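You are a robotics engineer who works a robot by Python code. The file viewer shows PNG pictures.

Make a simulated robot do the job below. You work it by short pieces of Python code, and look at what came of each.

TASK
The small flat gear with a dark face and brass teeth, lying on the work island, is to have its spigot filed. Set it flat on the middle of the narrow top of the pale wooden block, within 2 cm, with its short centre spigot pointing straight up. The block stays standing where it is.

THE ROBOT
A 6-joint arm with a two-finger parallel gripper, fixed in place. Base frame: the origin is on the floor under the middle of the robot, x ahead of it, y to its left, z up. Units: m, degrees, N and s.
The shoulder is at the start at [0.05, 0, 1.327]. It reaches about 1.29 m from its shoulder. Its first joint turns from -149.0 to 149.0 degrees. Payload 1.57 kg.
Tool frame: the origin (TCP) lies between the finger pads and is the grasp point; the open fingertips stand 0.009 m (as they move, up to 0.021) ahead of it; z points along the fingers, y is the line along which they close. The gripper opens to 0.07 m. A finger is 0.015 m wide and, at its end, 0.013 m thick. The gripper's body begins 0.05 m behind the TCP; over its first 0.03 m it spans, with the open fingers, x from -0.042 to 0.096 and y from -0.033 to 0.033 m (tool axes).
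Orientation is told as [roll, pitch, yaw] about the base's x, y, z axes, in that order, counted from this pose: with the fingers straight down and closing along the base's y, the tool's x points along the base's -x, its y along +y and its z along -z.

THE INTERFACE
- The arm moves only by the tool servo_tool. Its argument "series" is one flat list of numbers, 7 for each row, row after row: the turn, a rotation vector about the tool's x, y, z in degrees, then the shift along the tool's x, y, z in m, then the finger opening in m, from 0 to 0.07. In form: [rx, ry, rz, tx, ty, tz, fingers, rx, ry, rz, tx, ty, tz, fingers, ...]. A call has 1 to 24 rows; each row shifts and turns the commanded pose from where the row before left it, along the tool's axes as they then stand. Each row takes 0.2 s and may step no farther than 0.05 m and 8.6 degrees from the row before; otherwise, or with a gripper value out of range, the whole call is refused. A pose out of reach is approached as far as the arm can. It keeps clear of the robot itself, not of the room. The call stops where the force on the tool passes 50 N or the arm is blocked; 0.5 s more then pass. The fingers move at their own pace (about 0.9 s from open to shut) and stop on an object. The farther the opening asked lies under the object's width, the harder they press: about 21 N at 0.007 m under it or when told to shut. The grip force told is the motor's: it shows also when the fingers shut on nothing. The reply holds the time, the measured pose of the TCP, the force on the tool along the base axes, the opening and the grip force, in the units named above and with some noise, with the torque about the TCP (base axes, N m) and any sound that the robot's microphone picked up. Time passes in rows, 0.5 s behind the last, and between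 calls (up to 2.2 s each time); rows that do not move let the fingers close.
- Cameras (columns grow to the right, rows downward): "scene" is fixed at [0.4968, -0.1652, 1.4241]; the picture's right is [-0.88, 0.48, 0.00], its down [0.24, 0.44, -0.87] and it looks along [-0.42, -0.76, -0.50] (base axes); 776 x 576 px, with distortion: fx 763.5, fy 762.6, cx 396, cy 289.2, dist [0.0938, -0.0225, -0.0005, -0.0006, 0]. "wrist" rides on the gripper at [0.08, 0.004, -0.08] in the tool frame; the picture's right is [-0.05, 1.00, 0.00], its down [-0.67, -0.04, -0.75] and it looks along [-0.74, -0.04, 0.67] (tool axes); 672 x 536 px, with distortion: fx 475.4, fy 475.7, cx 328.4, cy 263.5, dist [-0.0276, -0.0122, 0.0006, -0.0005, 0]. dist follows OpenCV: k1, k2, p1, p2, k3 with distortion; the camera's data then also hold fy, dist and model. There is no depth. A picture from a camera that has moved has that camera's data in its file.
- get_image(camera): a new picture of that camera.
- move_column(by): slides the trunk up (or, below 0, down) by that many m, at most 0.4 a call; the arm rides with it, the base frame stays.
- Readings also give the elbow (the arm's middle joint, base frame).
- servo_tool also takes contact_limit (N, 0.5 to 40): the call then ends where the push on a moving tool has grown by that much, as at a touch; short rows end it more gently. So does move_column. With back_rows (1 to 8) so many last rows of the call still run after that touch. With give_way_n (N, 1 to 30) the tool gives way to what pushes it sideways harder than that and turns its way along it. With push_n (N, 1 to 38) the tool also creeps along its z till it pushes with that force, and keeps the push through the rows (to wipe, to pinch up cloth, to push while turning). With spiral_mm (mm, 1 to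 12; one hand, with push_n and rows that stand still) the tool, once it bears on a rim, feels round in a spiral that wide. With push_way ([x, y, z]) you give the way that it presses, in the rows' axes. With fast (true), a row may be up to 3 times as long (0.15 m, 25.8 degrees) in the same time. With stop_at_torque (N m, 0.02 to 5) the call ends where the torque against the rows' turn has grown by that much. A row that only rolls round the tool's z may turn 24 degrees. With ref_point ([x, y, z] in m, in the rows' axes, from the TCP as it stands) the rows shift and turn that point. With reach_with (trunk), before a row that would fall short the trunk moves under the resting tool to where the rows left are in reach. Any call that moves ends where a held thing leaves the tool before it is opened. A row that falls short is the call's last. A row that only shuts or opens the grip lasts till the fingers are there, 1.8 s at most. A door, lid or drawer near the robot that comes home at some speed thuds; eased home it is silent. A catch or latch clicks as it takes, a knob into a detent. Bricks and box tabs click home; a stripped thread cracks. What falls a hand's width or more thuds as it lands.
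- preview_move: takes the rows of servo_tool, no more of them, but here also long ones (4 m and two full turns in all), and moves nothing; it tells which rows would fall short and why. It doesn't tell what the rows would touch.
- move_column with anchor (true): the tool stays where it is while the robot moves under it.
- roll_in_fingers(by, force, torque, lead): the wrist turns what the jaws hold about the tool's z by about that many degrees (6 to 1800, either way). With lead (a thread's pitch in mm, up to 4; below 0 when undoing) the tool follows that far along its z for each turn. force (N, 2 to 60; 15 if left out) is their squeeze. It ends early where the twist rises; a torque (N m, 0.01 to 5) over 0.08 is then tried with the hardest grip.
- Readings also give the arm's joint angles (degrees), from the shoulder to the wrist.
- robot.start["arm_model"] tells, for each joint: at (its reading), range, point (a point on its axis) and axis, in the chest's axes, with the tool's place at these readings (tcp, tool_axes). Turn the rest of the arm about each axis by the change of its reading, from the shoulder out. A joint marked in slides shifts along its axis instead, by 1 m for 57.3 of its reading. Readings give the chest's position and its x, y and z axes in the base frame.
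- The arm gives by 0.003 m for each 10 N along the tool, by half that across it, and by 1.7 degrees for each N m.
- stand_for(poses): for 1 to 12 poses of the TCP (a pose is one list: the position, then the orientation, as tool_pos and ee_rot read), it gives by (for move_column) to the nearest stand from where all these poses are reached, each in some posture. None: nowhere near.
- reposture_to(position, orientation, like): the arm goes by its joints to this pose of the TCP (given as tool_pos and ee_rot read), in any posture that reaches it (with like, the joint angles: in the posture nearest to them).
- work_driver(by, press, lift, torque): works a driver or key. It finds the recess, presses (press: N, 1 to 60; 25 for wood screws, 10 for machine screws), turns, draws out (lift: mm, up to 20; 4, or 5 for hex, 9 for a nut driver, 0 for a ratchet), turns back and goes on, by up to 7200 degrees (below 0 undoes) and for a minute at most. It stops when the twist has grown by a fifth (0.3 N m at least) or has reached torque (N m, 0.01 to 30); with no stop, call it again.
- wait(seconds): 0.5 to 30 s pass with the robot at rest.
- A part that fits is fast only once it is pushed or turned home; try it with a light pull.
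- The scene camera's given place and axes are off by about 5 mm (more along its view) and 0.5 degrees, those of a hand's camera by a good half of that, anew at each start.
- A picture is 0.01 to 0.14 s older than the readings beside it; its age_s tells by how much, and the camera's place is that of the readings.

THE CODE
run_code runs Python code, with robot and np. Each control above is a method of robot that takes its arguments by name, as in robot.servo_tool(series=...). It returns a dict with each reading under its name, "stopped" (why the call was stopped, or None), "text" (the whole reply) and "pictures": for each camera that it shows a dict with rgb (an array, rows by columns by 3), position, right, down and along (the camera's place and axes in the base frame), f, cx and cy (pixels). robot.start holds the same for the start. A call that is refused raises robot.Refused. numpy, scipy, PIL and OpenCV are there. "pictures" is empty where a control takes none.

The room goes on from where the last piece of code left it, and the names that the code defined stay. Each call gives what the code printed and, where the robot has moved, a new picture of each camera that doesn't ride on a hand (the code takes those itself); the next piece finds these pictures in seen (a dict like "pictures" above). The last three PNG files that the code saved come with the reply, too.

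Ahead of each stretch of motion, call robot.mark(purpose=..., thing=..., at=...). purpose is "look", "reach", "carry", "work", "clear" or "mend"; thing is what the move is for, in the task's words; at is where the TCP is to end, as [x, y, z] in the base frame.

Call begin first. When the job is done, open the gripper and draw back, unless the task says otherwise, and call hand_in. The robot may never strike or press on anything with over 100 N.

Request:
begin()

```text
The code runs in /workdir/runs/start0.
t: 0.0
tool_pos: [-0.004, -0.7465, 1.1405]
ee_rot: [-0.2, 0.0, -0.1]
force: [0.1, 0.0, -0.9]
ft_torque: [-0.02, -0.01, -0.01]
finger_gap: 0.0695
gripper_force: 0.1
joint angles: [94.2, 0.0, 8.9, 6.4, 0.0, -89.9, -94.2]
elbow: [0.0009, -0.6473, 1.327]
trunk travel left (down, up): [-0.822, 0.148]
chest position: [-0.0011, -0.0007, 1.3262]
chest axes: [[1.0, -0.0002, 0.0001], [0.0002, 1.0, 0.0], [-0.0001, 0.0, 1.0]]
at 0 s; pictures: scene
```

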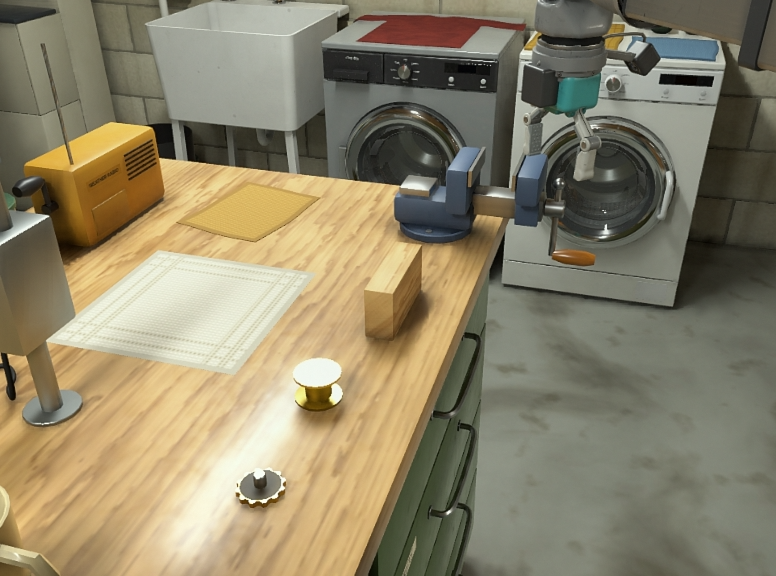

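```python
import numpy as np, cv2
from PIL import Image
s=robot.start
for k,v in s.items():
    if k!='pictures': print(k,':',v)
for k,p in s['pictures'].items():
    print(k,{a:b for a,b in p.items() if a!='rgb'})
sc=s['pictures']['scene']
def crop(rgb,x0,y0,x1,y1,z,name):
    im=Image.fromarray(rgb[y0:y1,x0:x1]).resize(((x1-x0)*z,(y1-y0)*z),Image.BICUBIC); im.save(name)
crop(sc['rgb'],220,450,300,520,12,'gear.png')
crop(sc['rgb'],280,225,440,425,5,'block.png')
w=robot.get_image(camera='wrist')
print(w['text'])
wp=w['pictures']['wrist']
print({a:b for a,b in wp.items() if a!='rgb'})
Image.fromarray(wp['rgb']).save('w.png')
```

```text
stopped : None
text : t: 0.0
tool_pos: [-0.004, -0.7465, 1.1405]
ee_rot: [-0.2, 0.0, -0.1]
force: [0.1, 0.0, -0.9]
ft_torque: [-0.02, -0.01, -0.01]
finger_gap: 0.0695
gripper_force: 0.1
joint angles: [94.2, 0.0, 8.9, 6.4, 0.0, -89.9, -94.2]
elbow: [0.0009, -0.6473, 1.327]
trunk travel left (down, up): [-0.822, 0.148]
chest position: [-0.0011, -0.0007, 1.3262]
chest axes: [[1.0, -0.0002, 0.0001], [0.0002, 1.0, 0.0], [-0.0001, 0.0, 1.0]]
t : 0.0
tool_pos : [-0.004, -0.7465, 1.1405]
ee_rot : [-0.2, 0.0, -0.1]
force : [0.1, 0.0, -0.9]
ft_torque : [-0.02, -0.01, -0.01]
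finger_gap : 0.0695
gripper_force : 0.1
joint angles : [94.2, 0.0, 8.9, 6.4, 0.0, -89.9, -94.2]
elbow : [0.0009, -0.6473, 1.327]
trunk travel left (down, up) : [-0.822, 0.148]
chest position : [-0.0011, -0.0007, 1.3262]
chest axes : [[1.0, -0.0002, 0.0001], [0.0002, 1.0, 0.0], [-0.0001, 0.0, 1.0]]
arm_model : {'at': [94.22, 0.0, 8.91, 6.43, 0.04, -89.89, -94.25], 'range': [[-147.0, 147.0], [0.0, 0.0], [0.0, 18.0], [0.0, 18.0], [-164.0, 164.0], [-115.0, 115.0], [-172.0, 172.0]], 'point': [[0.0501, 0.0001, -0.1099], [0.0501, 0.0001, 0.0001], [0.0122, -0.5141, 0.0002], [0.0024, -0.6459, 0.0002], [0.0024, -0.6459, 0.0002], [-0.0049, -0.7456, 0.0002], [-0.0049, -0.7458, -0.0648]], 'axis': [[-0.0001, 0.0, -1.0], [0.0, 0.0, 0.0], [-0.0736, -0.9973, 0.0001], [-0.0736, -0.9973, 0.0001], [-0.0736, -0.9973, 0.0001], [-0.9973, 0.0736, -0.0005], [0.0004, -0.002, -1.0]], 'slides': [False, False, True, True, False, False, False], 'tcp': [-0.0049, -0.746, -0.1859], 'tool_axes': [[-1.0, -0.0004, -0.0004], [-0.0004, 1.0, -0.002], [0.0004, -0.002, -1.0]]}
scene {'position': array([ 0.4968, -0.1652,  1.4241]), 'right': array([-0.878 ,  0.4786,  0.    ]), 'down': array([ 0.2383,  0.4371, -0.8673]), 'along': array([-0.4151, -0.7615, -0.4978]), 'f': 763.5, 'cx': 396.0, 'cy': 289.2, 'fy': 762.6, 'dist': array([ 0.0938, -0.0225, -0.0005, -0.0006,  0.    ]), 'model': 'radial', 'age_s': 0.103}
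wrist {'position': array([-0.0868, -0.7425,  1.2203]), 'right': array([ 0.0516,  0.9987, -0.0031]), 'down': array([ 0.6655, -0.0321,  0.7457]), 'along': array([ 0.7446, -0.0406, -0.6663]), 'f': 475.4, 'cx': 328.4, 'cy': 263.5, 'fy': 475.7, 'dist': array([-0.0276, -0.0122,  0.0006, -0.0005,  0.    ]), 'model': 'radial', 'age_s': 0.091}
taken
{'position': array([-0.0868, -0.7425,  1.2203]), 'right': array([ 0.0516,  0.9987, -0.0031]), 'down': array([ 0.6655, -0.0321,  0.7457]), 'along': array([ 0.7446, -0.0406, -0.6663]), 'f': 475.4, 'cx': 328.4, 'cy': 263.5, 'fy': 475.7, 'dist': array([-0.0276, -0.0122,  0.0006, -0.0005,  0.    ]), 'model': 'radial', 'age_s': 0.091}
at 0 s; pictures: gear.png, block.png, w.png
```

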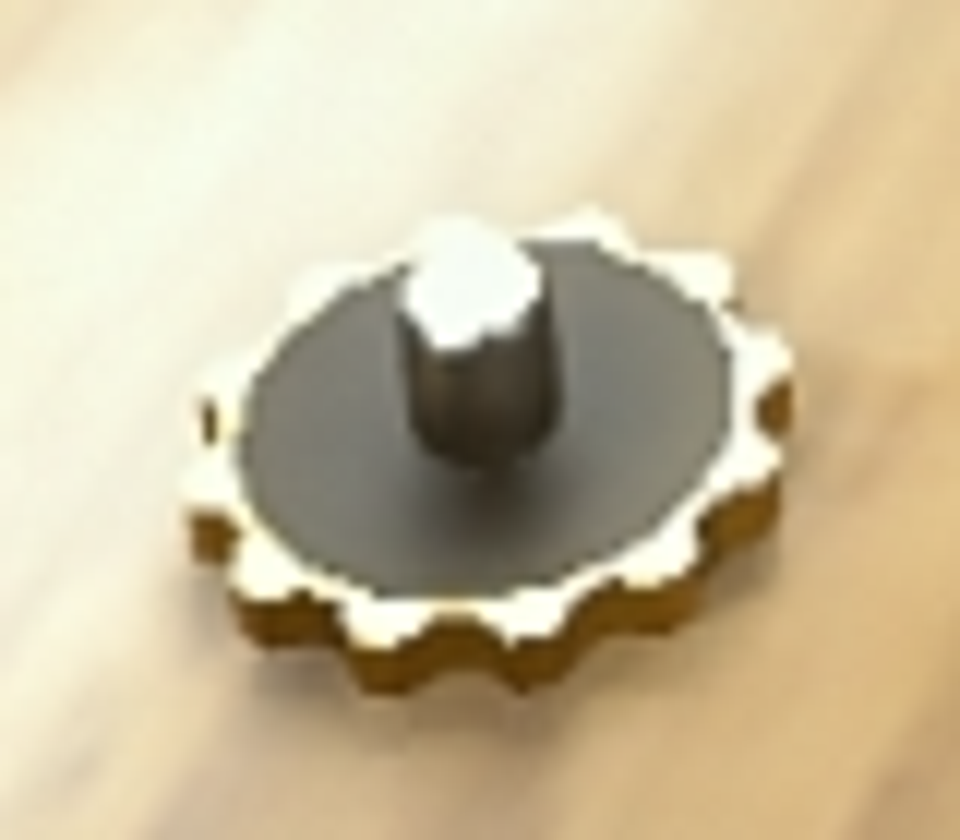

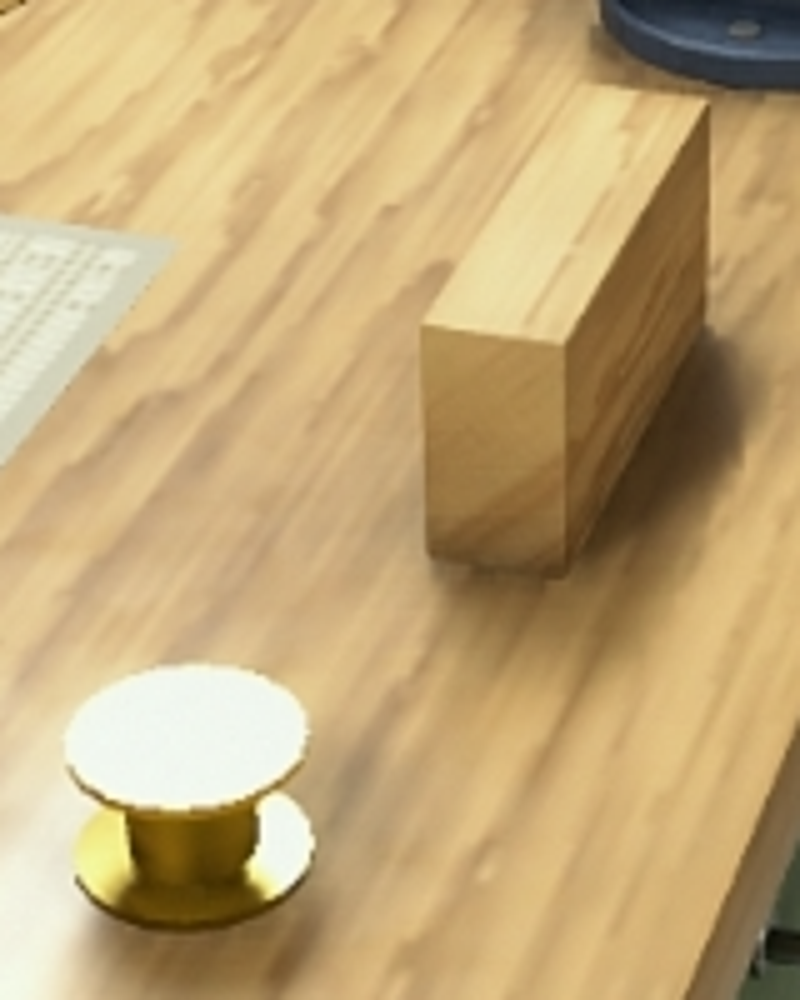

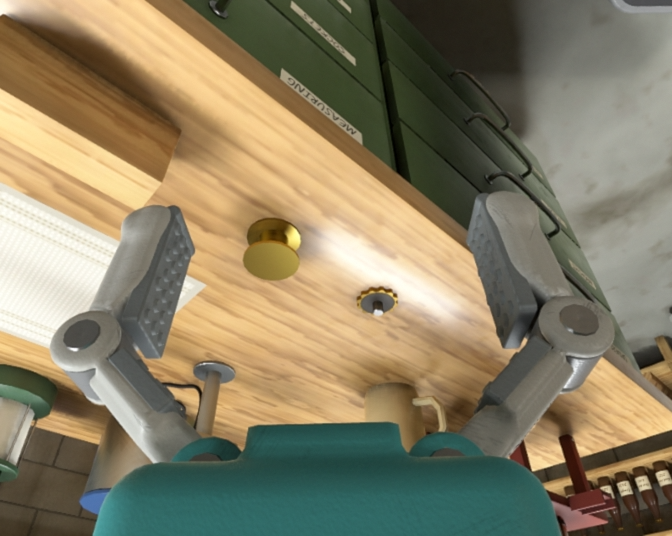

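```python
crop(wp['rgb'],345,275,410,330,14,'gearw.png')
crop(wp['rgb'],0,0,220,230,4,'blockw.png')
crop(sc['rgb'],350,230,440,350,8,'block.png')
def ray(p,uv):
    K=np.array([[p['f'],0,p['cx']],[0,p['fy'],p['cy']],[0,0,1]])
    n=cv2.undistortPoints(np.array([[uv]],float),K,np.array(p['dist']))[0,0]
    d=n[0]*np.array(p['right'])+n[1]*np.array(p['down'])+np.array(p['along'])
    return np.array(p['position']),d/np.linalg.norm(d)
def proj(p,X):
    X=np.atleast_2d(X)-np.array(p['position'])
    c=np.stack([X@p['right'],X@p['down'],X@p['along']],1)
    K=np.array([[p['f'],0,p['cx']],[0,p['fy'],p['cy']],[0,0,1]])
    return cv2.projectPoints(c,np.zeros(3),np.zeros(3),K,np.array(p['dist']))[0][:,0]
def tri(*obs):
    A=np.zeros((3,3));b=np.zeros(3);R=[]
    for p,uv in obs:
        o,d=ray(p,uv);M=np.eye(3)-np.outer(d,d);A+=M;b+=M@o;R.append((o,M))
    X=np.linalg.solve(A,b)
    return X,[np.linalg.norm(M@(X-o)) for o,M in R]
def onz(p,uv,z):
    o,d=ray(p,uv);return o+d*(z-o[2])/d[2]
np.set_printoptions(precision=4,suppress=True)
print(tri((sc,(220+472/12-.5,450+285/12-.5)),(wp,(378,312))))
print(tri((sc,(280+187/5-.5,225+737/5-.5)),(wp,(271,260))))
```

```text
(array([ 0.3487, -0.7103,  0.9059]), [np.float64(7.530289877908603e-06), np.float64(7.530289877783503e-06)])
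(array([ 0.2423, -0.8151,  0.9198]), [np.float64(0.0006933738687670877), np.float64(0.0006933738687670683)])
at 0 s; pictures: gearw.png, blockw.png, block.png
```

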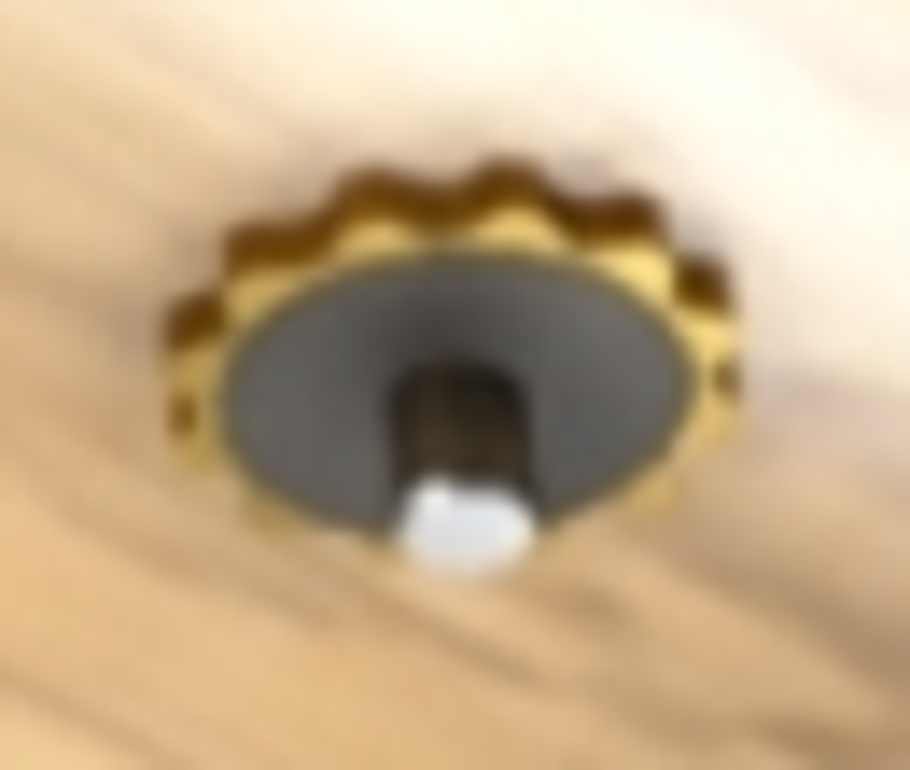

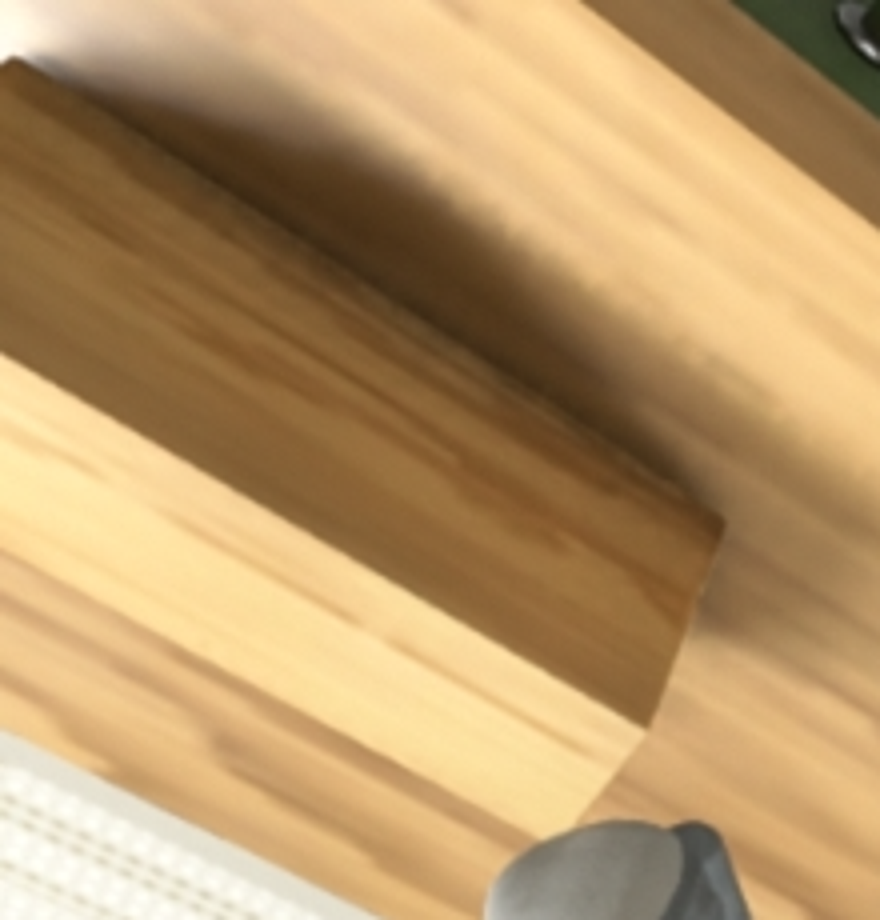

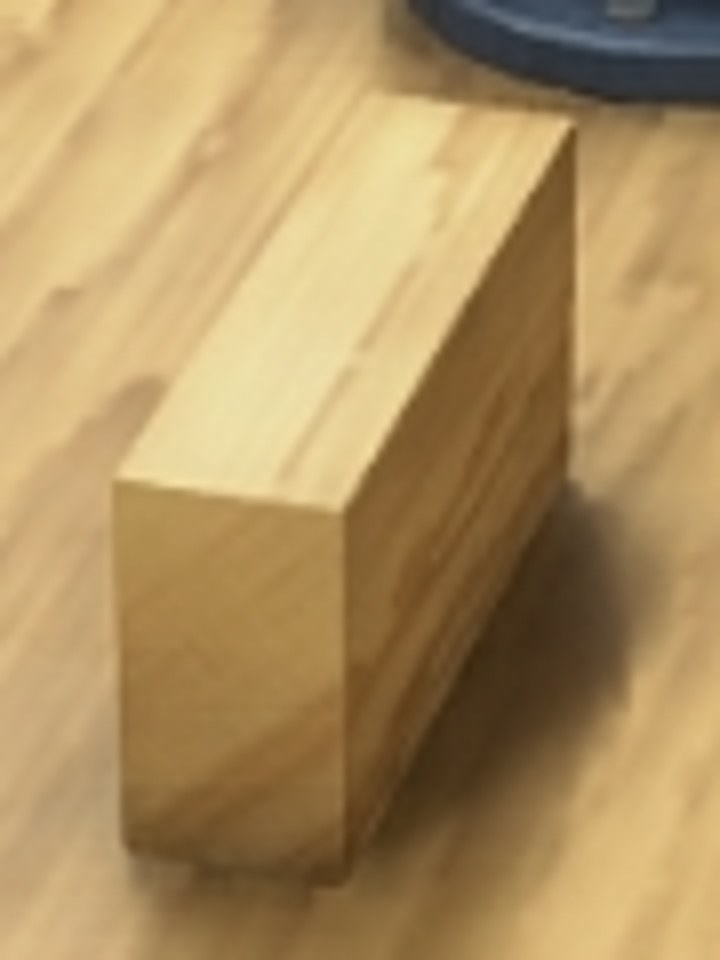

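```python
def c(x0,y0,z): return lambda X,Y:(x0+X/z-.5,y0+Y/z-.5)
sb=c(350,230,8); wb=c(0,0,4); sg=c(220,450,12); wg=c(345,275,14)
A,e=tri((sc,sb(343,513)),(wp,wb(648,729)));print('top near right',A,e)
B,e=tri((sc,sb(346,884)),(wp,wb(725,519)));print('bot near right',B,e)
C,e=tri((sc,sb(569,478)),(wp,wb(14,58)));print('bot far right',C,e)
print('spigot top',tri((sc,sg(472,283)),(wp,wg(467,527))))
F,e=tri((sc,sg(486,418)),(wp,wg(457,393)));print('face',F,e)
for z in [A[2]]:
    T=np.array([onz(sc,sb(*q),z) for q in [(343,513),(116,479),(371,94),(574,121)]]);print(T,T.mean(0))
    print([np.linalg.norm(T[i]-T[(i+1)%4]) for i in range(4)])
for q in [(238,440),(733,390),(465,598),(185,495),(793,365),(385,645),(535,640),(660,585),(775,460),(255,590),(720,265),(595,215)]:
    P=onz(sc,sg(*q),F[2]); print(q,P,np.linalg.norm(P-F),np.degrees(np.arctan2(*(P-F)[[1,0]])))
for q in [(221,405),(697,380),(460,248),(170,365),(740,345),(365,218),(510,205),(650,250),(240,275)]:
    P=onz(wp,wg(*q),F[2]); print(q,P,np.linalg.norm(P-F),np.degrees(np.arctan2(*(P-F)[[1,0]])))
print(np.linalg.norm(onz(sc,sg(402,300),.906)-onz(sc,sg(547,275),.906)))
P=onz(sc,sg(385,645),F[2])
for dz in [.004,.006,.008]: print(dz,(proj(sc,P-[0,0,dz])[0]+.5-[220,450])*12)
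```

```text
top near right [ 0.1164 -0.8714  0.957 ] [np.float64(0.0005509716147225595), np.float64(0.0005509716147226368)]
bot near right [ 0.1164 -0.8717  0.8898] [np.float64(0.0001381538463641175), np.float64(0.0001381538463640583)]
bot far right [ 0.0207 -0.9671  0.8896] [np.float64(0.0006148255524949733), np.float64(0.0006148255524952481)]
spigot top (array([ 0.3487, -0.7105,  0.906 ]), [np.float64(5.102242030505775e-05), np.float64(5.102242030516774e-05)])
face [ 0.349  -0.7102  0.8922] [np.float64(0.0002764074265549859), np.float64(0.0002764074265549826)]
[[ 0.1164 -0.8723  0.957 ]
 [ 0.142  -0.8981  0.957 ]
 [ 0.0438 -0.9966  0.957 ]
 [ 0.0183 -0.9708  0.957 ]] [ 0.0801 -0.9344  0.957 ]
[np.float64(0.03640280764015623), np.float64(0.13907539888990186), np.float64(0.03623416267393809), np.float64(0.13899188247320007)]
(238, 440) [ 0.3669 -0.7172  0.8922] 0.019252964528429926 -21.27394338118131
(733, 390) [ 0.3305 -0.7032  0.8922] 0.019738323044205464 159.10205990353302
(465, 598) [ 0.3569 -0.6921  0.8922] 0.019751306738194693 66.33278182101553
(185, 495) [ 0.3724 -0.7135  0.8922] 0.023715975424511492 -7.849904599409893
(793, 365) [ 0.3253 -0.7035  0.8922] 0.02461544498242415 164.0679081279834
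(385, 645) [ 0.3639 -0.6905  0.8922] 0.02480356750262053 52.812332387094926
(535, 640) [ 0.3536 -0.6853  0.8922] 0.025382162130276352 79.38500207552471
(660, 585) [ 0.3431 -0.686   0.8922] 0.024912192714067284 103.53809876962637
(775, 460) [ 0.3304 -0.6943  0.8922] 0.02448563214993523 139.33777795686058
(255, 590) [ 0.3709 -0.701   0.8922] 0.023803421021635504 22.91563883403105
(720, 265) [ 0.3263 -0.7171  0.8922] 0.023632817611927672 -163.17445249546822
(595, 215) [ 0.3332 -0.7276  0.8922] 0.023403481727016534 -132.25773415882097
(221, 405) [ 0.35   -0.7296  0.8922] 0.01941240204020851 -86.95076293251523
(697, 380) [ 0.3485 -0.6909  0.8922] 0.019286770733011997 91.39409716627486
(460, 248) [ 0.3303 -0.7106  0.8922] 0.018705368997680726 -178.7497166797386
(170, 365) [ 0.3444 -0.7337  0.8922] 0.023940426746018602 -100.93034706044844
(740, 345) [ 0.344  -0.6877  0.8922] 0.023054708348770762 102.46636892744284
(365, 218) [ 0.3261 -0.7182  0.8922] 0.02423560122384834 -160.73891922478012
(510, 205) [ 0.325  -0.7068  0.8922] 0.024208483096838915 171.95445400196368
(650, 250) [ 0.3312 -0.6956  0.8922] 0.023002659611593226 140.37621197552303
(240, 275) [ 0.3329 -0.7281  0.8922] 0.024016807075443916 -132.0096950409218
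0.011347543577079018
0.004 [389.4944 682.7544]
0.006 [391.7145 701.5791]
0.008 [393.9277 720.3571]
at 0 s; pictures: none, as the robot has not moved
```

```python
from scipy.spatial.transform import Rotation as Rot
R0=np.diag([-1.,1,-1])
def Rof(rpy): return Rot.from_euler('xyz',rpy,degrees=True).as_matrix()@R0
def rows_from(p0,Ra,pts,Rb,gaps):
    n=len(pts); rv=Rot.from_matrix(Ra.T@Rb).as_rotvec()/n
    out=[];p=np.array(p0,float);R=Ra.copy()
    gaps=np.broadcast_to(gaps,(n,))
    for q,g in zip(pts,gaps):
        t=R.T@(np.array(q)-p); out+=list(np.degrees(rv))+list(t)+[float(g)]
        R=R@Rot.from_rotvec(rv).as_matrix();p=np.array(q)
    return [float(x) for x in out]
def ease(n):
    u=np.arange(1,n+1)/n; return .5-.5*np.cos(np.pi*u)
def bez(ctrl,n):
    ctrl=np.array(ctrl,float)
    from math import comb
    m=len(ctrl)-1; u=np.linspace(0,1,400)
    P=sum(comb(m,i)*(u**i*(1-u)**(m-i))[:,None]*ctrl[i] for i in range(m+1))
    L=np.r_[0,np.cumsum(np.linalg.norm(np.diff(P,axis=0),axis=1))]
    return np.stack([np.interp(ease(n)*L[-1],L,P[:,k]) for k in range(3)],1)
print('vise base',onz(sc,(436,228),.89),'mug',onz(wp,(390,392),.888),'lamp',onz(sc,(52,408),.89))
G=np.array([0.349,-0.7103,0.892])
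p0=np.array(s['tool_pos'])
pre=np.array([G[0],G[1],0.975])
pts=bez([p0,[G[0]-.03,G[1]-.003,1.09],pre],16)
ser=rows_from(p0,Rof(s['ee_rot']),pts,Rof([0,0,0]),np.linspace(.07,.034,17)[1:])
print(np.linalg.norm(np.array(ser).reshape(-1,7)[:,3:6],axis=1))
print(robot.preview_move(series=ser)['text'])
print(robot.stand_for(poses=[[.349,-.71,.915,0,0,0],[.08,-.934,.985,0,0,0]])['text'])
```

```text
vise base [-0.102  -1.1274  0.89  ] mug [ 0.5791 -0.685   0.888 ] lamp [ 0.5045 -0.9329  0.89  ]
[0.0039 0.0116 0.0189 0.0254 0.031  0.0353 0.0383 0.0398 0.0398 0.0383
 0.0353 0.0309 0.0254 0.0189 0.0116 0.0039]
would fall short: row 3, 4, 5, 6, 7, 8, 9, 10, 11, 12, 13, 14, 15, 16 (row 3: the arm can't take that pose from this posture; short by 0.019 m and 0.0 degrees; no clear posture reaches the last pose from here; with reach_with the robot looks for a place from which the rows are in reach)
by: None
at 0 s; pictures: scene
```

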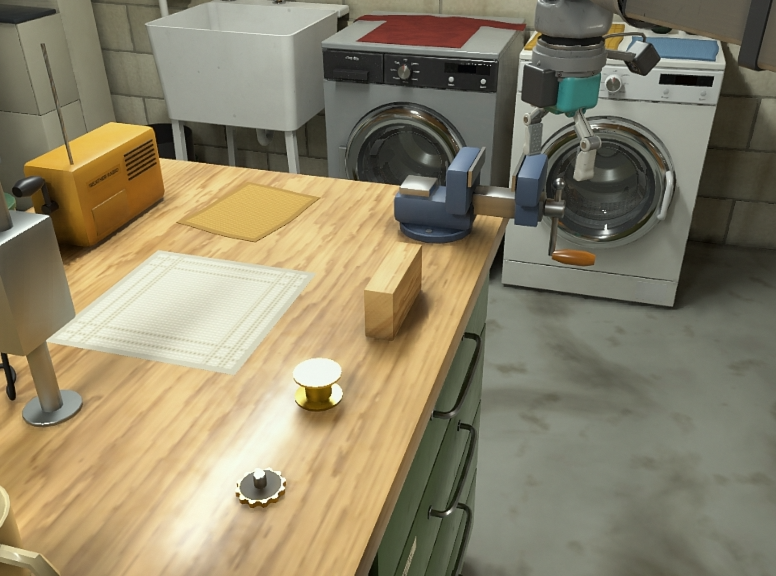

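```python
Ra=Rof(s['ee_rot'])
def pv(pts,R=Rof([0,0,0])):
    print(robot.preview_move(series=rows_from(p0,Ra,pts,R,.07))['text'])
pv(bez([p0,[G[0],G[1],p0[2]]],14))
pv([p0+[0,0,-.004]])
pv([p0+[0,0,-.02]])
pv([p0+[0,0,-.1]])
pv([[.08,-.934,p0[2]]])
print(robot.stand_for(poses=[[.349,-.71,.915,0,0,0]])['text'])
print(robot.stand_for(poses=[[.08,-.934,.985,0,0,0]])['text'])
```

```text
every row is in reach
would fall short: row 1 (row 1: the arm can't take that pose from this posture; short by 0.004 m and 0.0 degrees; no clear posture reaches the last pose from here; with reach_with the robot looks for a place from which the rows are in reach)
would fall short: row 1 (row 1: the arm can't take that pose from this posture; short by 0.02 m and 0.0 degrees; no clear posture reaches the last pose from here; with reach_with the robot looks for a place from which the rows are in reach)
would fall short: row 1 (row 1: the arm can't take that pose from this posture; short by 0.099 m and 0.0 degrees; the last pose is in reach with the trunk moved by -0.1 m; with reach_with the robot looks for a place from which the rows are in reach)
every row is in reach
by: None
by: None
at 0 s; pictures: scene
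```

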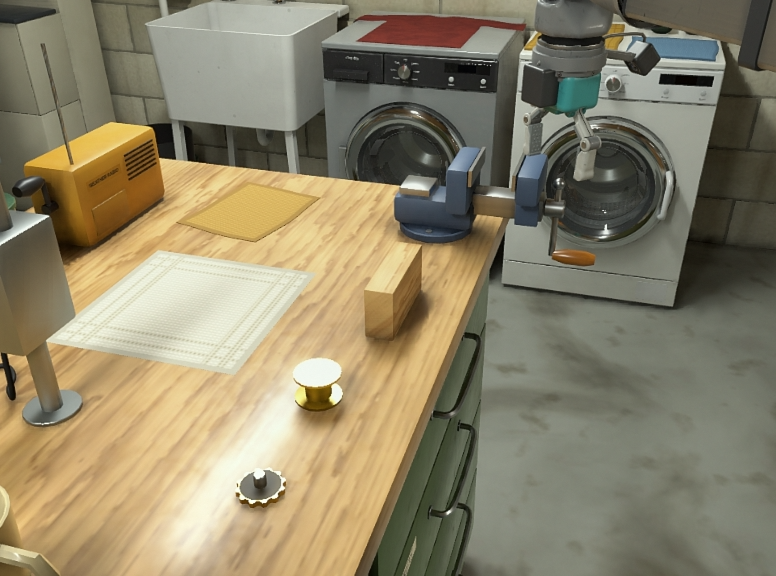

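```python
robot.mark(purpose='reach',thing='small flat gear',at=[0.349,-0.7103,0.916])
pts=bez([p0,[G[0],G[1],p0[2]]],13)
r=robot.servo_tool(series=rows_from(p0,Ra,pts,Rof([0,0,0]),np.linspace(.07,.031,14)[1:]))
print(r['text'])
w1=robot.get_image(camera='wrist')['pictures']['wrist']; Image.fromarray(w1['rgb']).save('w1.png')
s1=robot.get_image(camera='scene')['pictures']['scene']
r1=r
if r['stopped'] is None and np.linalg.norm(np.array(r['tool_pos'][:2])-G[:2])<.01:
    r=robot.move_column(by=0.965-r['tool_pos'][2]); print(r['text'])
    w2=robot.get_image(camera='wrist')['pictures']['wrist']; Image.fromarray(w2['rgb']).save('w2.png')
    r2=r
```

```text
t: 1.9
tool_pos: [0.1827, -0.7275, 1.1414]
ee_rot: [0.1, -0.2, 0.0]
force: [-0.8, -0.3, -0.1]
ft_torque: [-0.02, -0.01, 0.01]
finger_gap: 0.0489
gripper_force: 0.1
joint angles: [79.7, 0.0, 8.6, 6.3, 0.1, -90.0, -79.7]
elbow: [0.1668, -0.6308, 1.3292]
out of reach, approached as far as the arm can: row 7 (row 7: the arm can't take that pose from this posture; short by 0.011 m and 0.0 degrees)
joints allow a turn about the tool's z of: [250.0, -90.0]
trunk travel left (down, up): [-0.822, 0.148]
chest position: [0.0001, -0.0002, 1.3272]
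chest axes: [[1.0, -0.0002, 0.0005], [0.0002, 1.0, 0.0002], [-0.0005, -0.0002, 1.0]]
at 2 s; pictures: scene, w1.png
```

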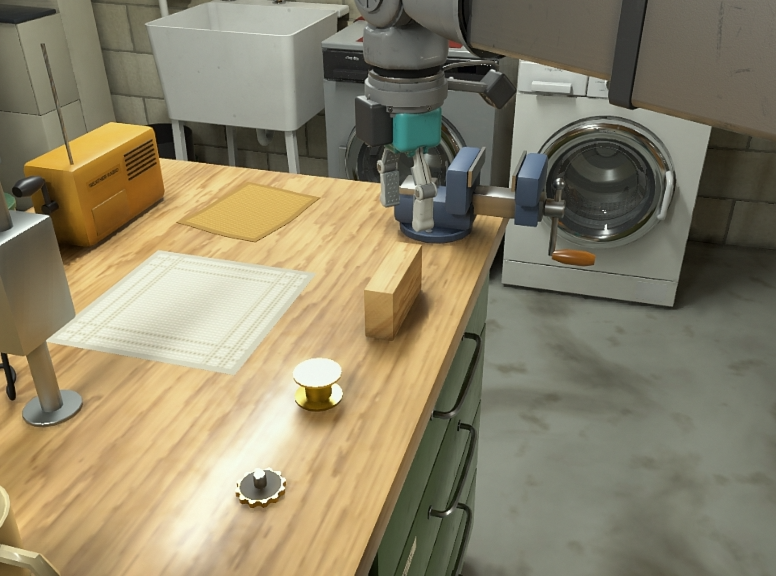

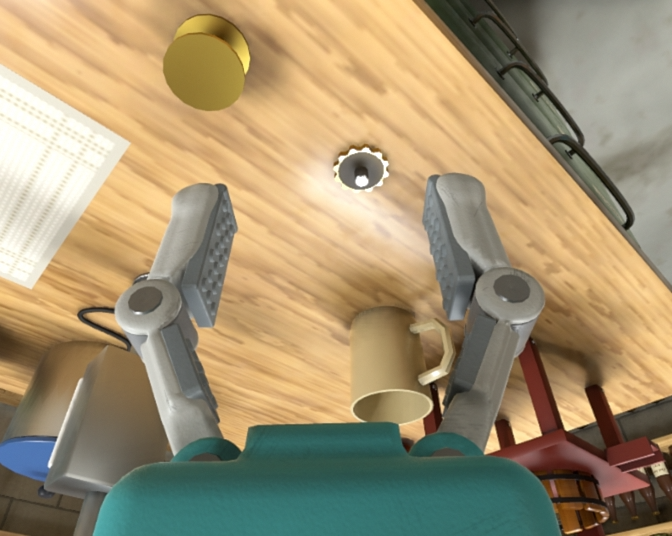

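```python
def ok(ser): 
    t=robot.preview_move(series=[float(x) for x in ser])['text']; return t
for dx,dy in [(0,0),(-.08,0.008),(-.166,.017),(.1,0),(0,-.2)]:
    res=[]
    for dz in np.arange(-.003,.0031,.0005):
        res.append('Y' if ok([0,0,0,dx,dy,dz,.04]).startswith('every') else '.')
    print(dx,dy,''.join(res))
crop(w1['rgb'],325,135,400,205,12,'g1.png')
```

```text
0 0 ...YYYYYYYYYY
-0.08 0.008 ......YYYYYYY
-0.166 0.017 .......YYYYYY
0.1 0 .......YYYYYY
0 -0.2 .......YYYYYY
at 2 s; pictures: scene, g1.png
```

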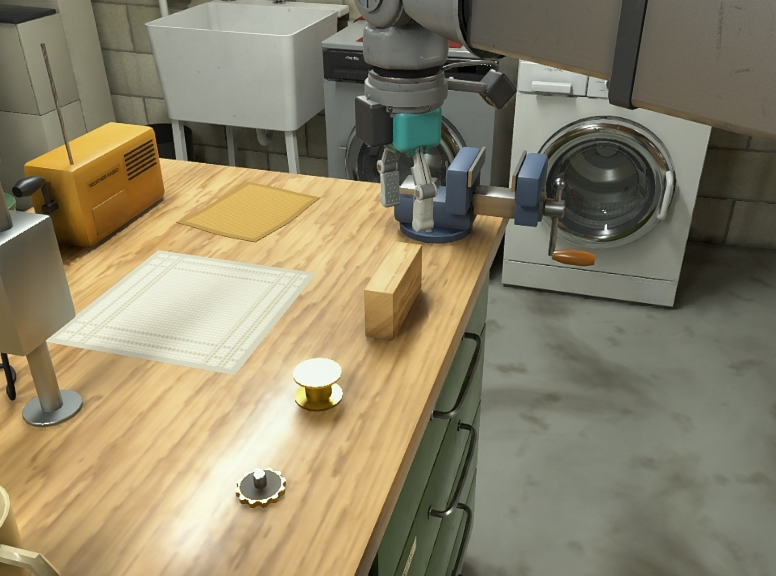

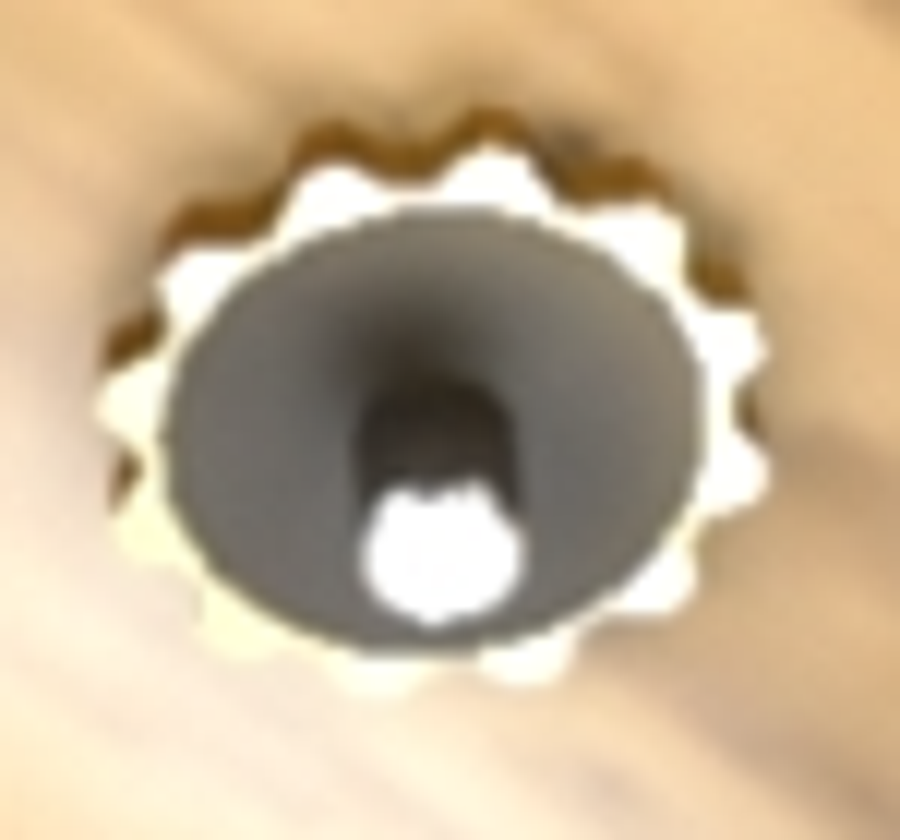

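```python
def band(dx,dy):
    zs=np.arange(-.006,.0081,.0005)
    y=[z for z in zs if ok([0,0,0,dx,dy,z,.04]).startswith('every')]
    return (min(y),max(y)) if y else None
for d in [(0,0),(-.01,0),(-.08,0.008),(-.166,.017),(.1,0),(0,-.2)]: print(d,band(*d))
g1=c(325,135,12)
print(tri((sc,sg(486,418)),(wp,wg(457,393)),(w1,g1(436,431))))
print(tri((wp,wg(457,393)),(w1,g1(436,431))))
print(tri((sc,sg(472,283)),(wp,wg(467,527)),(w1,g1(443,555))))
print(tri((wp,wg(467,527)),(w1,g1(443,555))))
```

```text
(0, 0) (np.float64(-0.0014999999999999961), np.float64(0.004000000000000009))
(-0.01, 0) (np.float64(-0.0009999999999999957), np.float64(0.0035000000000000083))
(-0.08, 0.008) (np.float64(5.204170427930421e-18), np.float64(0.004500000000000009))
(-0.166, 0.017) (np.float64(0.0005000000000000056), np.float64(0.004500000000000009))
(0.1, 0) (np.float64(0.0005000000000000056), np.float64(0.004000000000000009))
(0, -0.2) (np.float64(0.0005000000000000056), np.float64(0.003000000000000008))
(array([ 0.3495, -0.7096,  0.8928]), [np.float64(0.0005908336988123247), np.float64(0.001028269288995502), np.float64(0.0012223105359279996)])
(array([ 0.3545, -0.7094,  0.8882]), [np.float64(0.0005788749552635902), np.float64(0.0005788749552634542)])
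(array([ 0.3493, -0.7098,  0.9067]), [np.float64(0.0004888233383262084), np.float64(0.0011653538153377169), np.float64(0.001380987081224833)])
(array([ 0.3555, -0.7095,  0.9011]), [np.float64(0.0005202950502857626), np.float64(0.0005202950502852676)])
at 2 s; pictures: scene
```

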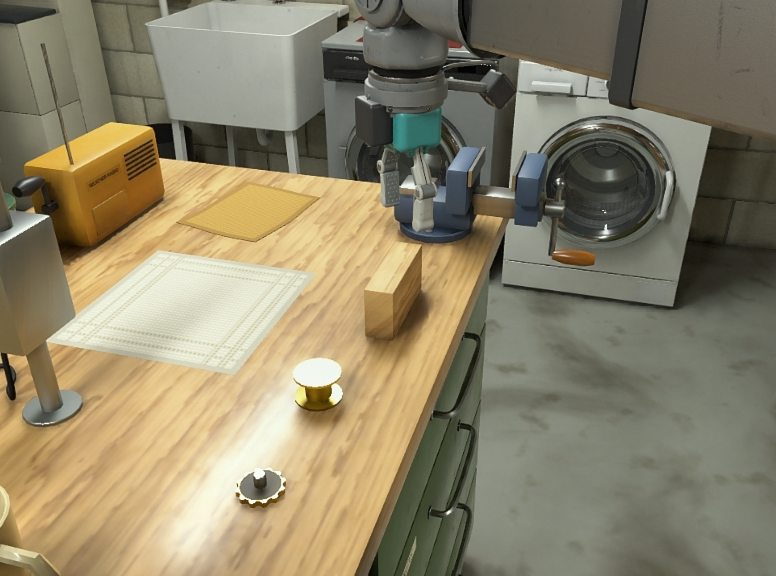

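```python
def level_rows(d,n,g0,g1_):
    # d: shift in base x,y ; tool is upright with yaw 0
    dx,dy=-d[0],d[1]
    us=[0,.5,1]; zs=[np.mean(band(dx*u,dy*u)) for u in us]
    e=np.r_[0,ease(n)]; z=np.r_[0,np.interp(e[1:],us,zs)]
    gs=np.linspace(g0,g1_,n+1)[1:]
    ser=[]
    for i in range(n): ser+=[0,0,0,dx*(e[i+1]-e[i]),dy*(e[i+1]-e[i]),z[i+1]-z[i],gs[i]]
    ser=[float(x) for x in ser]
    print(np.array(zs),ok(ser)); return ser
G=np.array([.3505,-.7097,.892])
robot.mark(purpose='reach',thing='small flat gear',at=[0.3505,-0.7097,0.916])
ser=level_rows(G[:2]-r['tool_pos'][:2],7,.049,.028)
r=robot.servo_tool(series=ser); print(r['text'])
r2=r
w2=robot.get_image(camera='wrist')['pictures']['wrist']; Image.fromarray(w2['rgb']).save('w2.png')
s2=robot.get_image(camera='scene')['pictures']['scene']
if r['stopped'] is None and np.linalg.norm(np.array(r['tool_pos'][:2])-G[:2])<.015:
    r=robot.move_column(by=0.955-r['tool_pos'][2]); print(r['text'])
    w3=robot.get_image(camera='wrist')['pictures']['wrist']; Image.fromarray(w3['rgb']).save('w3.png')
    r3=r
```

```text
[0.0013 0.0028 0.0025] every row is in reach
t: 3.2
tool_pos: [0.2626, -0.7152, 1.1402]
ee_rot: [0.1, -0.1, -0.1]
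force: [0.5, -0.2, -0.7]
ft_torque: [-0.01, -0.01, -0.01]
finger_gap: 0.0367
gripper_force: 0.0
joint angles: [73.4, 0.0, 8.8, 6.5, 0.0, -90.1, -73.3]
elbow: [0.2336, -0.6204, 1.3284]
out of reach, approached as far as the arm can: row 4 (row 4: the arm can't take that pose from this posture; short by 0.017 m and 0.0 degrees)
joints allow a turn about the tool's z of: [240.0, -90.0]
trunk travel left (down, up): [-0.822, 0.148]
chest position: [0.0005, -0.0001, 1.3272]
chest axes: [[1.0, -0.0001, 0.0002], [0.0001, 1.0, 0.0001], [-0.0002, -0.0001, 1.0]]
at 3 s; pictures: scene, w2.png
```

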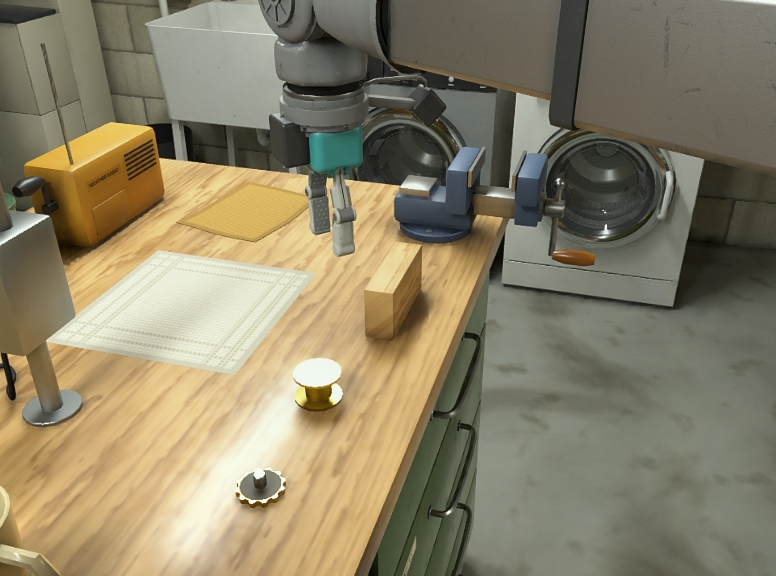

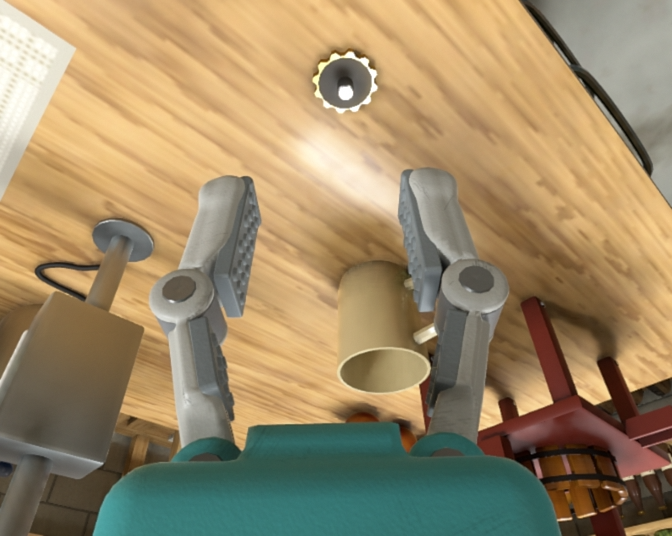

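```python
for d in [(0,0),(-.01,0),(-.02,0),(-.04,0.003),(-.088,.006),(.04,0),(.1,0),(0,-.2)]: print(d,np.array(band(*d)))
for dz in [-.01,.01]: print(ok([0,0,0,0,0,dz,.04]))
crop(w2['rgb'],305,42,385,122,11,'g2.png')
```

```text
(0, 0) [-0.0015  0.004 ]
(-0.01, 0) [-0.001   0.0035]
(-0.02, 0) [-0.0005  0.004 ]
(-0.04, 0.003) [-0.0005  0.004 ]
(-0.088, 0.006) [0.0005 0.005 ]
(0.04, 0) [-0.0005  0.004 ]
(0.1, 0) [0.0005 0.0045]
(0, -0.2) [0.0005 0.0035]
would fall short: row 1 (row 1: the arm can't take that pose from this posture; short by 0.011 m and 0.0 degrees; no clear posture reaches the last pose from here; with reach_with the robot looks for a place from which the rows are in reach)
would fall short: row 1 (row 1: the arm can't take that pose from this posture; short by 0.009 m and 0.0 degrees; no clear posture reaches the last pose from here; with reach_with the robot looks for a place from which the rows are in reach)
at 3 s; pictures: scene, g2.png
```

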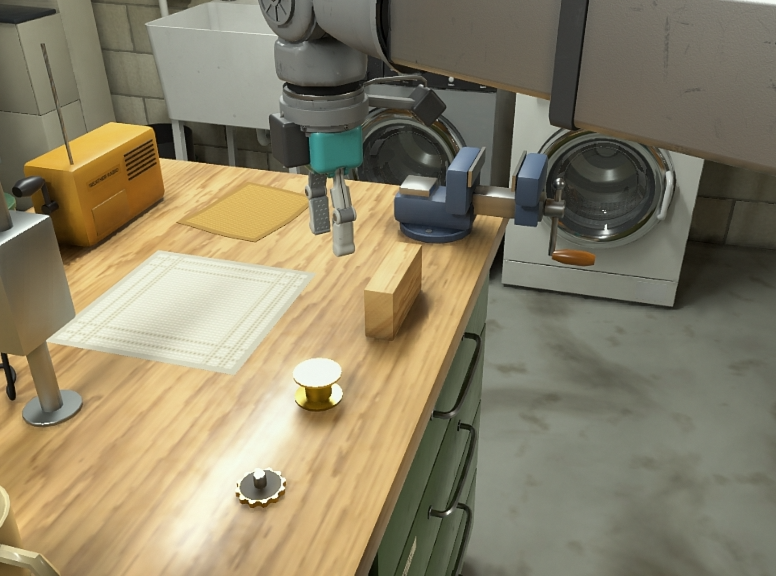

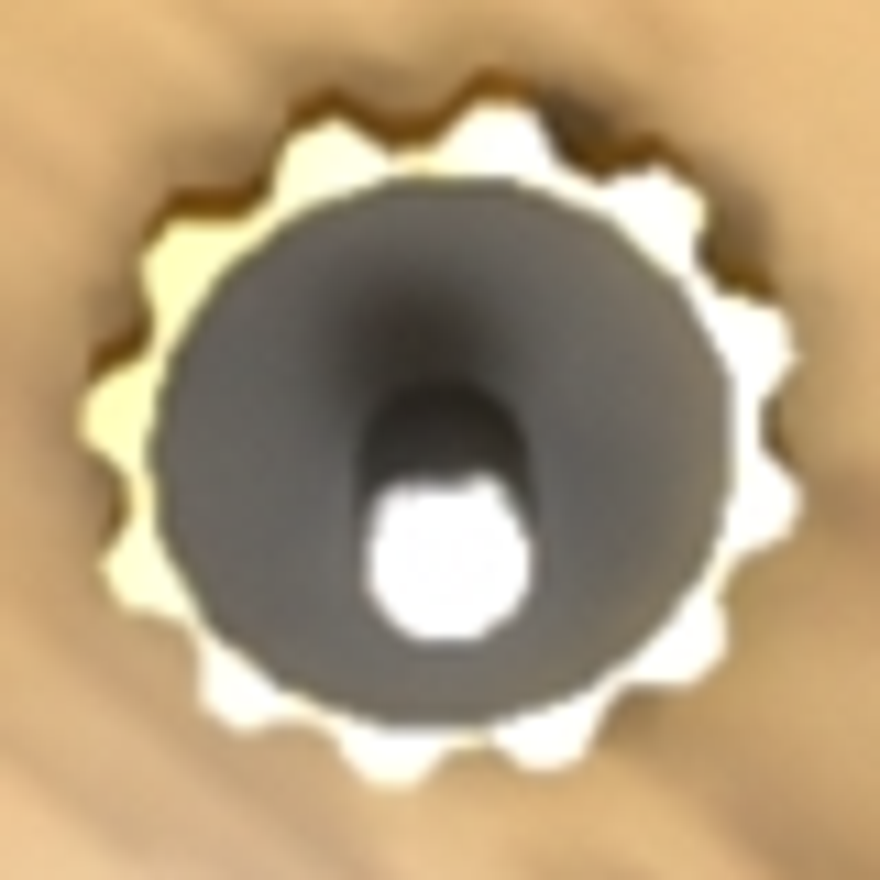

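```python
for a,b in [(s,wp),(r1,w1),(r2,w2)]: print(a['tool_pos'],b['position'],b['position']-a['tool_pos'],b['along'],b['right'])
for i in range(3):
    q=robot.get_image(camera='wrist'); wq=q['pictures']['wrist']; print(wq['position'],wq['along'],wq['right'],[k for k in q])
crop(wq['rgb'],305,42,385,122,11,'g2b.png')
g2=c(305,42,11)
print(tri((sc,sg(486,418)),(wp,wg(457,393)),(w1,g1(436,431)),(w2,g2(443,452))))
print(tri((wp,wg(457,393)),(w1,g1(436,431)),(w2,g2(443,452))))
print(tri((wp,wg(467,527)),(w1,g1(443,555)),(w2,g2(449,560))))
```

```text
[-0.004, -0.7465, 1.1405] [-0.0868 -0.7425  1.2203] [-0.0828  0.004   0.0798] [ 0.7446 -0.0406 -0.6663] [ 0.0516  0.9987 -0.0031]
[0.1827, -0.7275, 1.1414] [ 0.1017 -0.7235  1.2201] [-0.081   0.004   0.0787] [ 0.745  -0.0395 -0.6658] [0.0535 0.9986 0.0005]
[0.2626, -0.7152, 1.1402] [ 0.1828 -0.7116  1.2206] [-0.0798  0.0036  0.0804] [ 0.7447 -0.0405 -0.6662] [0.0555 0.9984 0.0013]
[ 0.1828 -0.7116  1.2206] [ 0.7447 -0.0405 -0.6662] [0.0555 0.9984 0.0013] ['stopped', 'text', 'taken', 'pictures']
[ 0.1828 -0.7116  1.2206] [ 0.7447 -0.0405 -0.6662] [0.0555 0.9984 0.0013] ['stopped', 'text', 'taken', 'pictures']
[ 0.1828 -0.7116  1.2206] [ 0.7447 -0.0405 -0.6662] [0.0555 0.9984 0.0013] ['stopped', 'text', 'taken', 'pictures']
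(array([ 0.3503, -0.7093,  0.8931]), [np.float64(0.0012070992344837374), np.float64(0.0017172772037704431), np.float64(0.0003967906487506488), np.float64(0.001935703918447306)])
(array([ 0.3551, -0.7091,  0.8876]), [np.float64(0.0008550008600520741), np.float64(0.00034749105719706995), np.float64(0.0005525027459502906)])
(array([ 0.356 , -0.7091,  0.9006]), [np.float64(0.0008315547284530134), np.float64(0.0002424842482003867), np.float64(0.0006208139216834068)])
at 3 s; pictures: g2b.png
```

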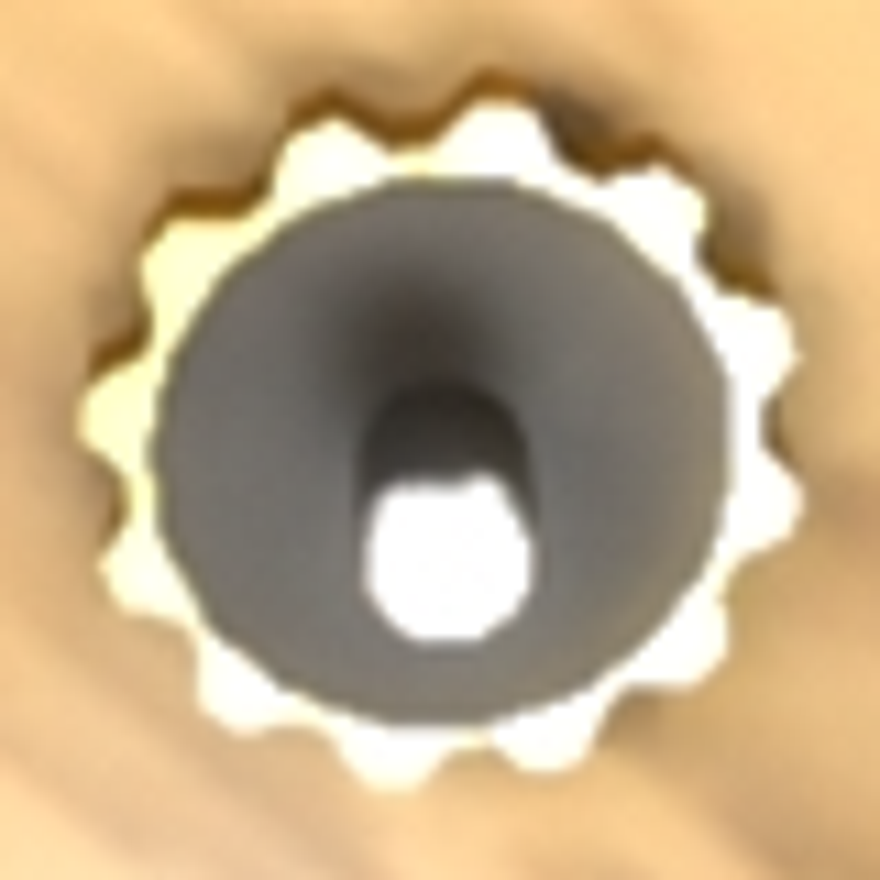

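```python
def sheet(items,name,h=16,z=10,cols=4):
    tiles=[]
    for p,(u,v) in items:
        im=Image.fromarray(p['rgb']).crop((u-h,v-h,u+h,v+h)).resize((2*h*z,2*h*z),Image.BICUBIC); tiles.append(im)
    S=2*h*z; out=Image.new('RGB',(cols*S,-(-len(tiles)//cols)*S))
    for i,t in enumerate(tiles): out.paste(t,((i%cols)*S,(i//cols)*S))
    out.save(name)
items=[(sc,(234,374)),(wp,(206,285)),(w1,(130,143)),(w2,(77,48)),(sc,(47,341)),(w1,(32,289))]
sheet(items,'sh.png',cols=3)
items2=[(sc,(317,372)),(wp,(271,260)),(w1,(204,71))]
sheet(items2,'sh2.png',h=50,z=4,cols=3)
crop(s2['rgb'],270,120,390,270,6,'f2.png')
```

```text
at 3 s; pictures: sh.png, sh2.png, f2.png
```

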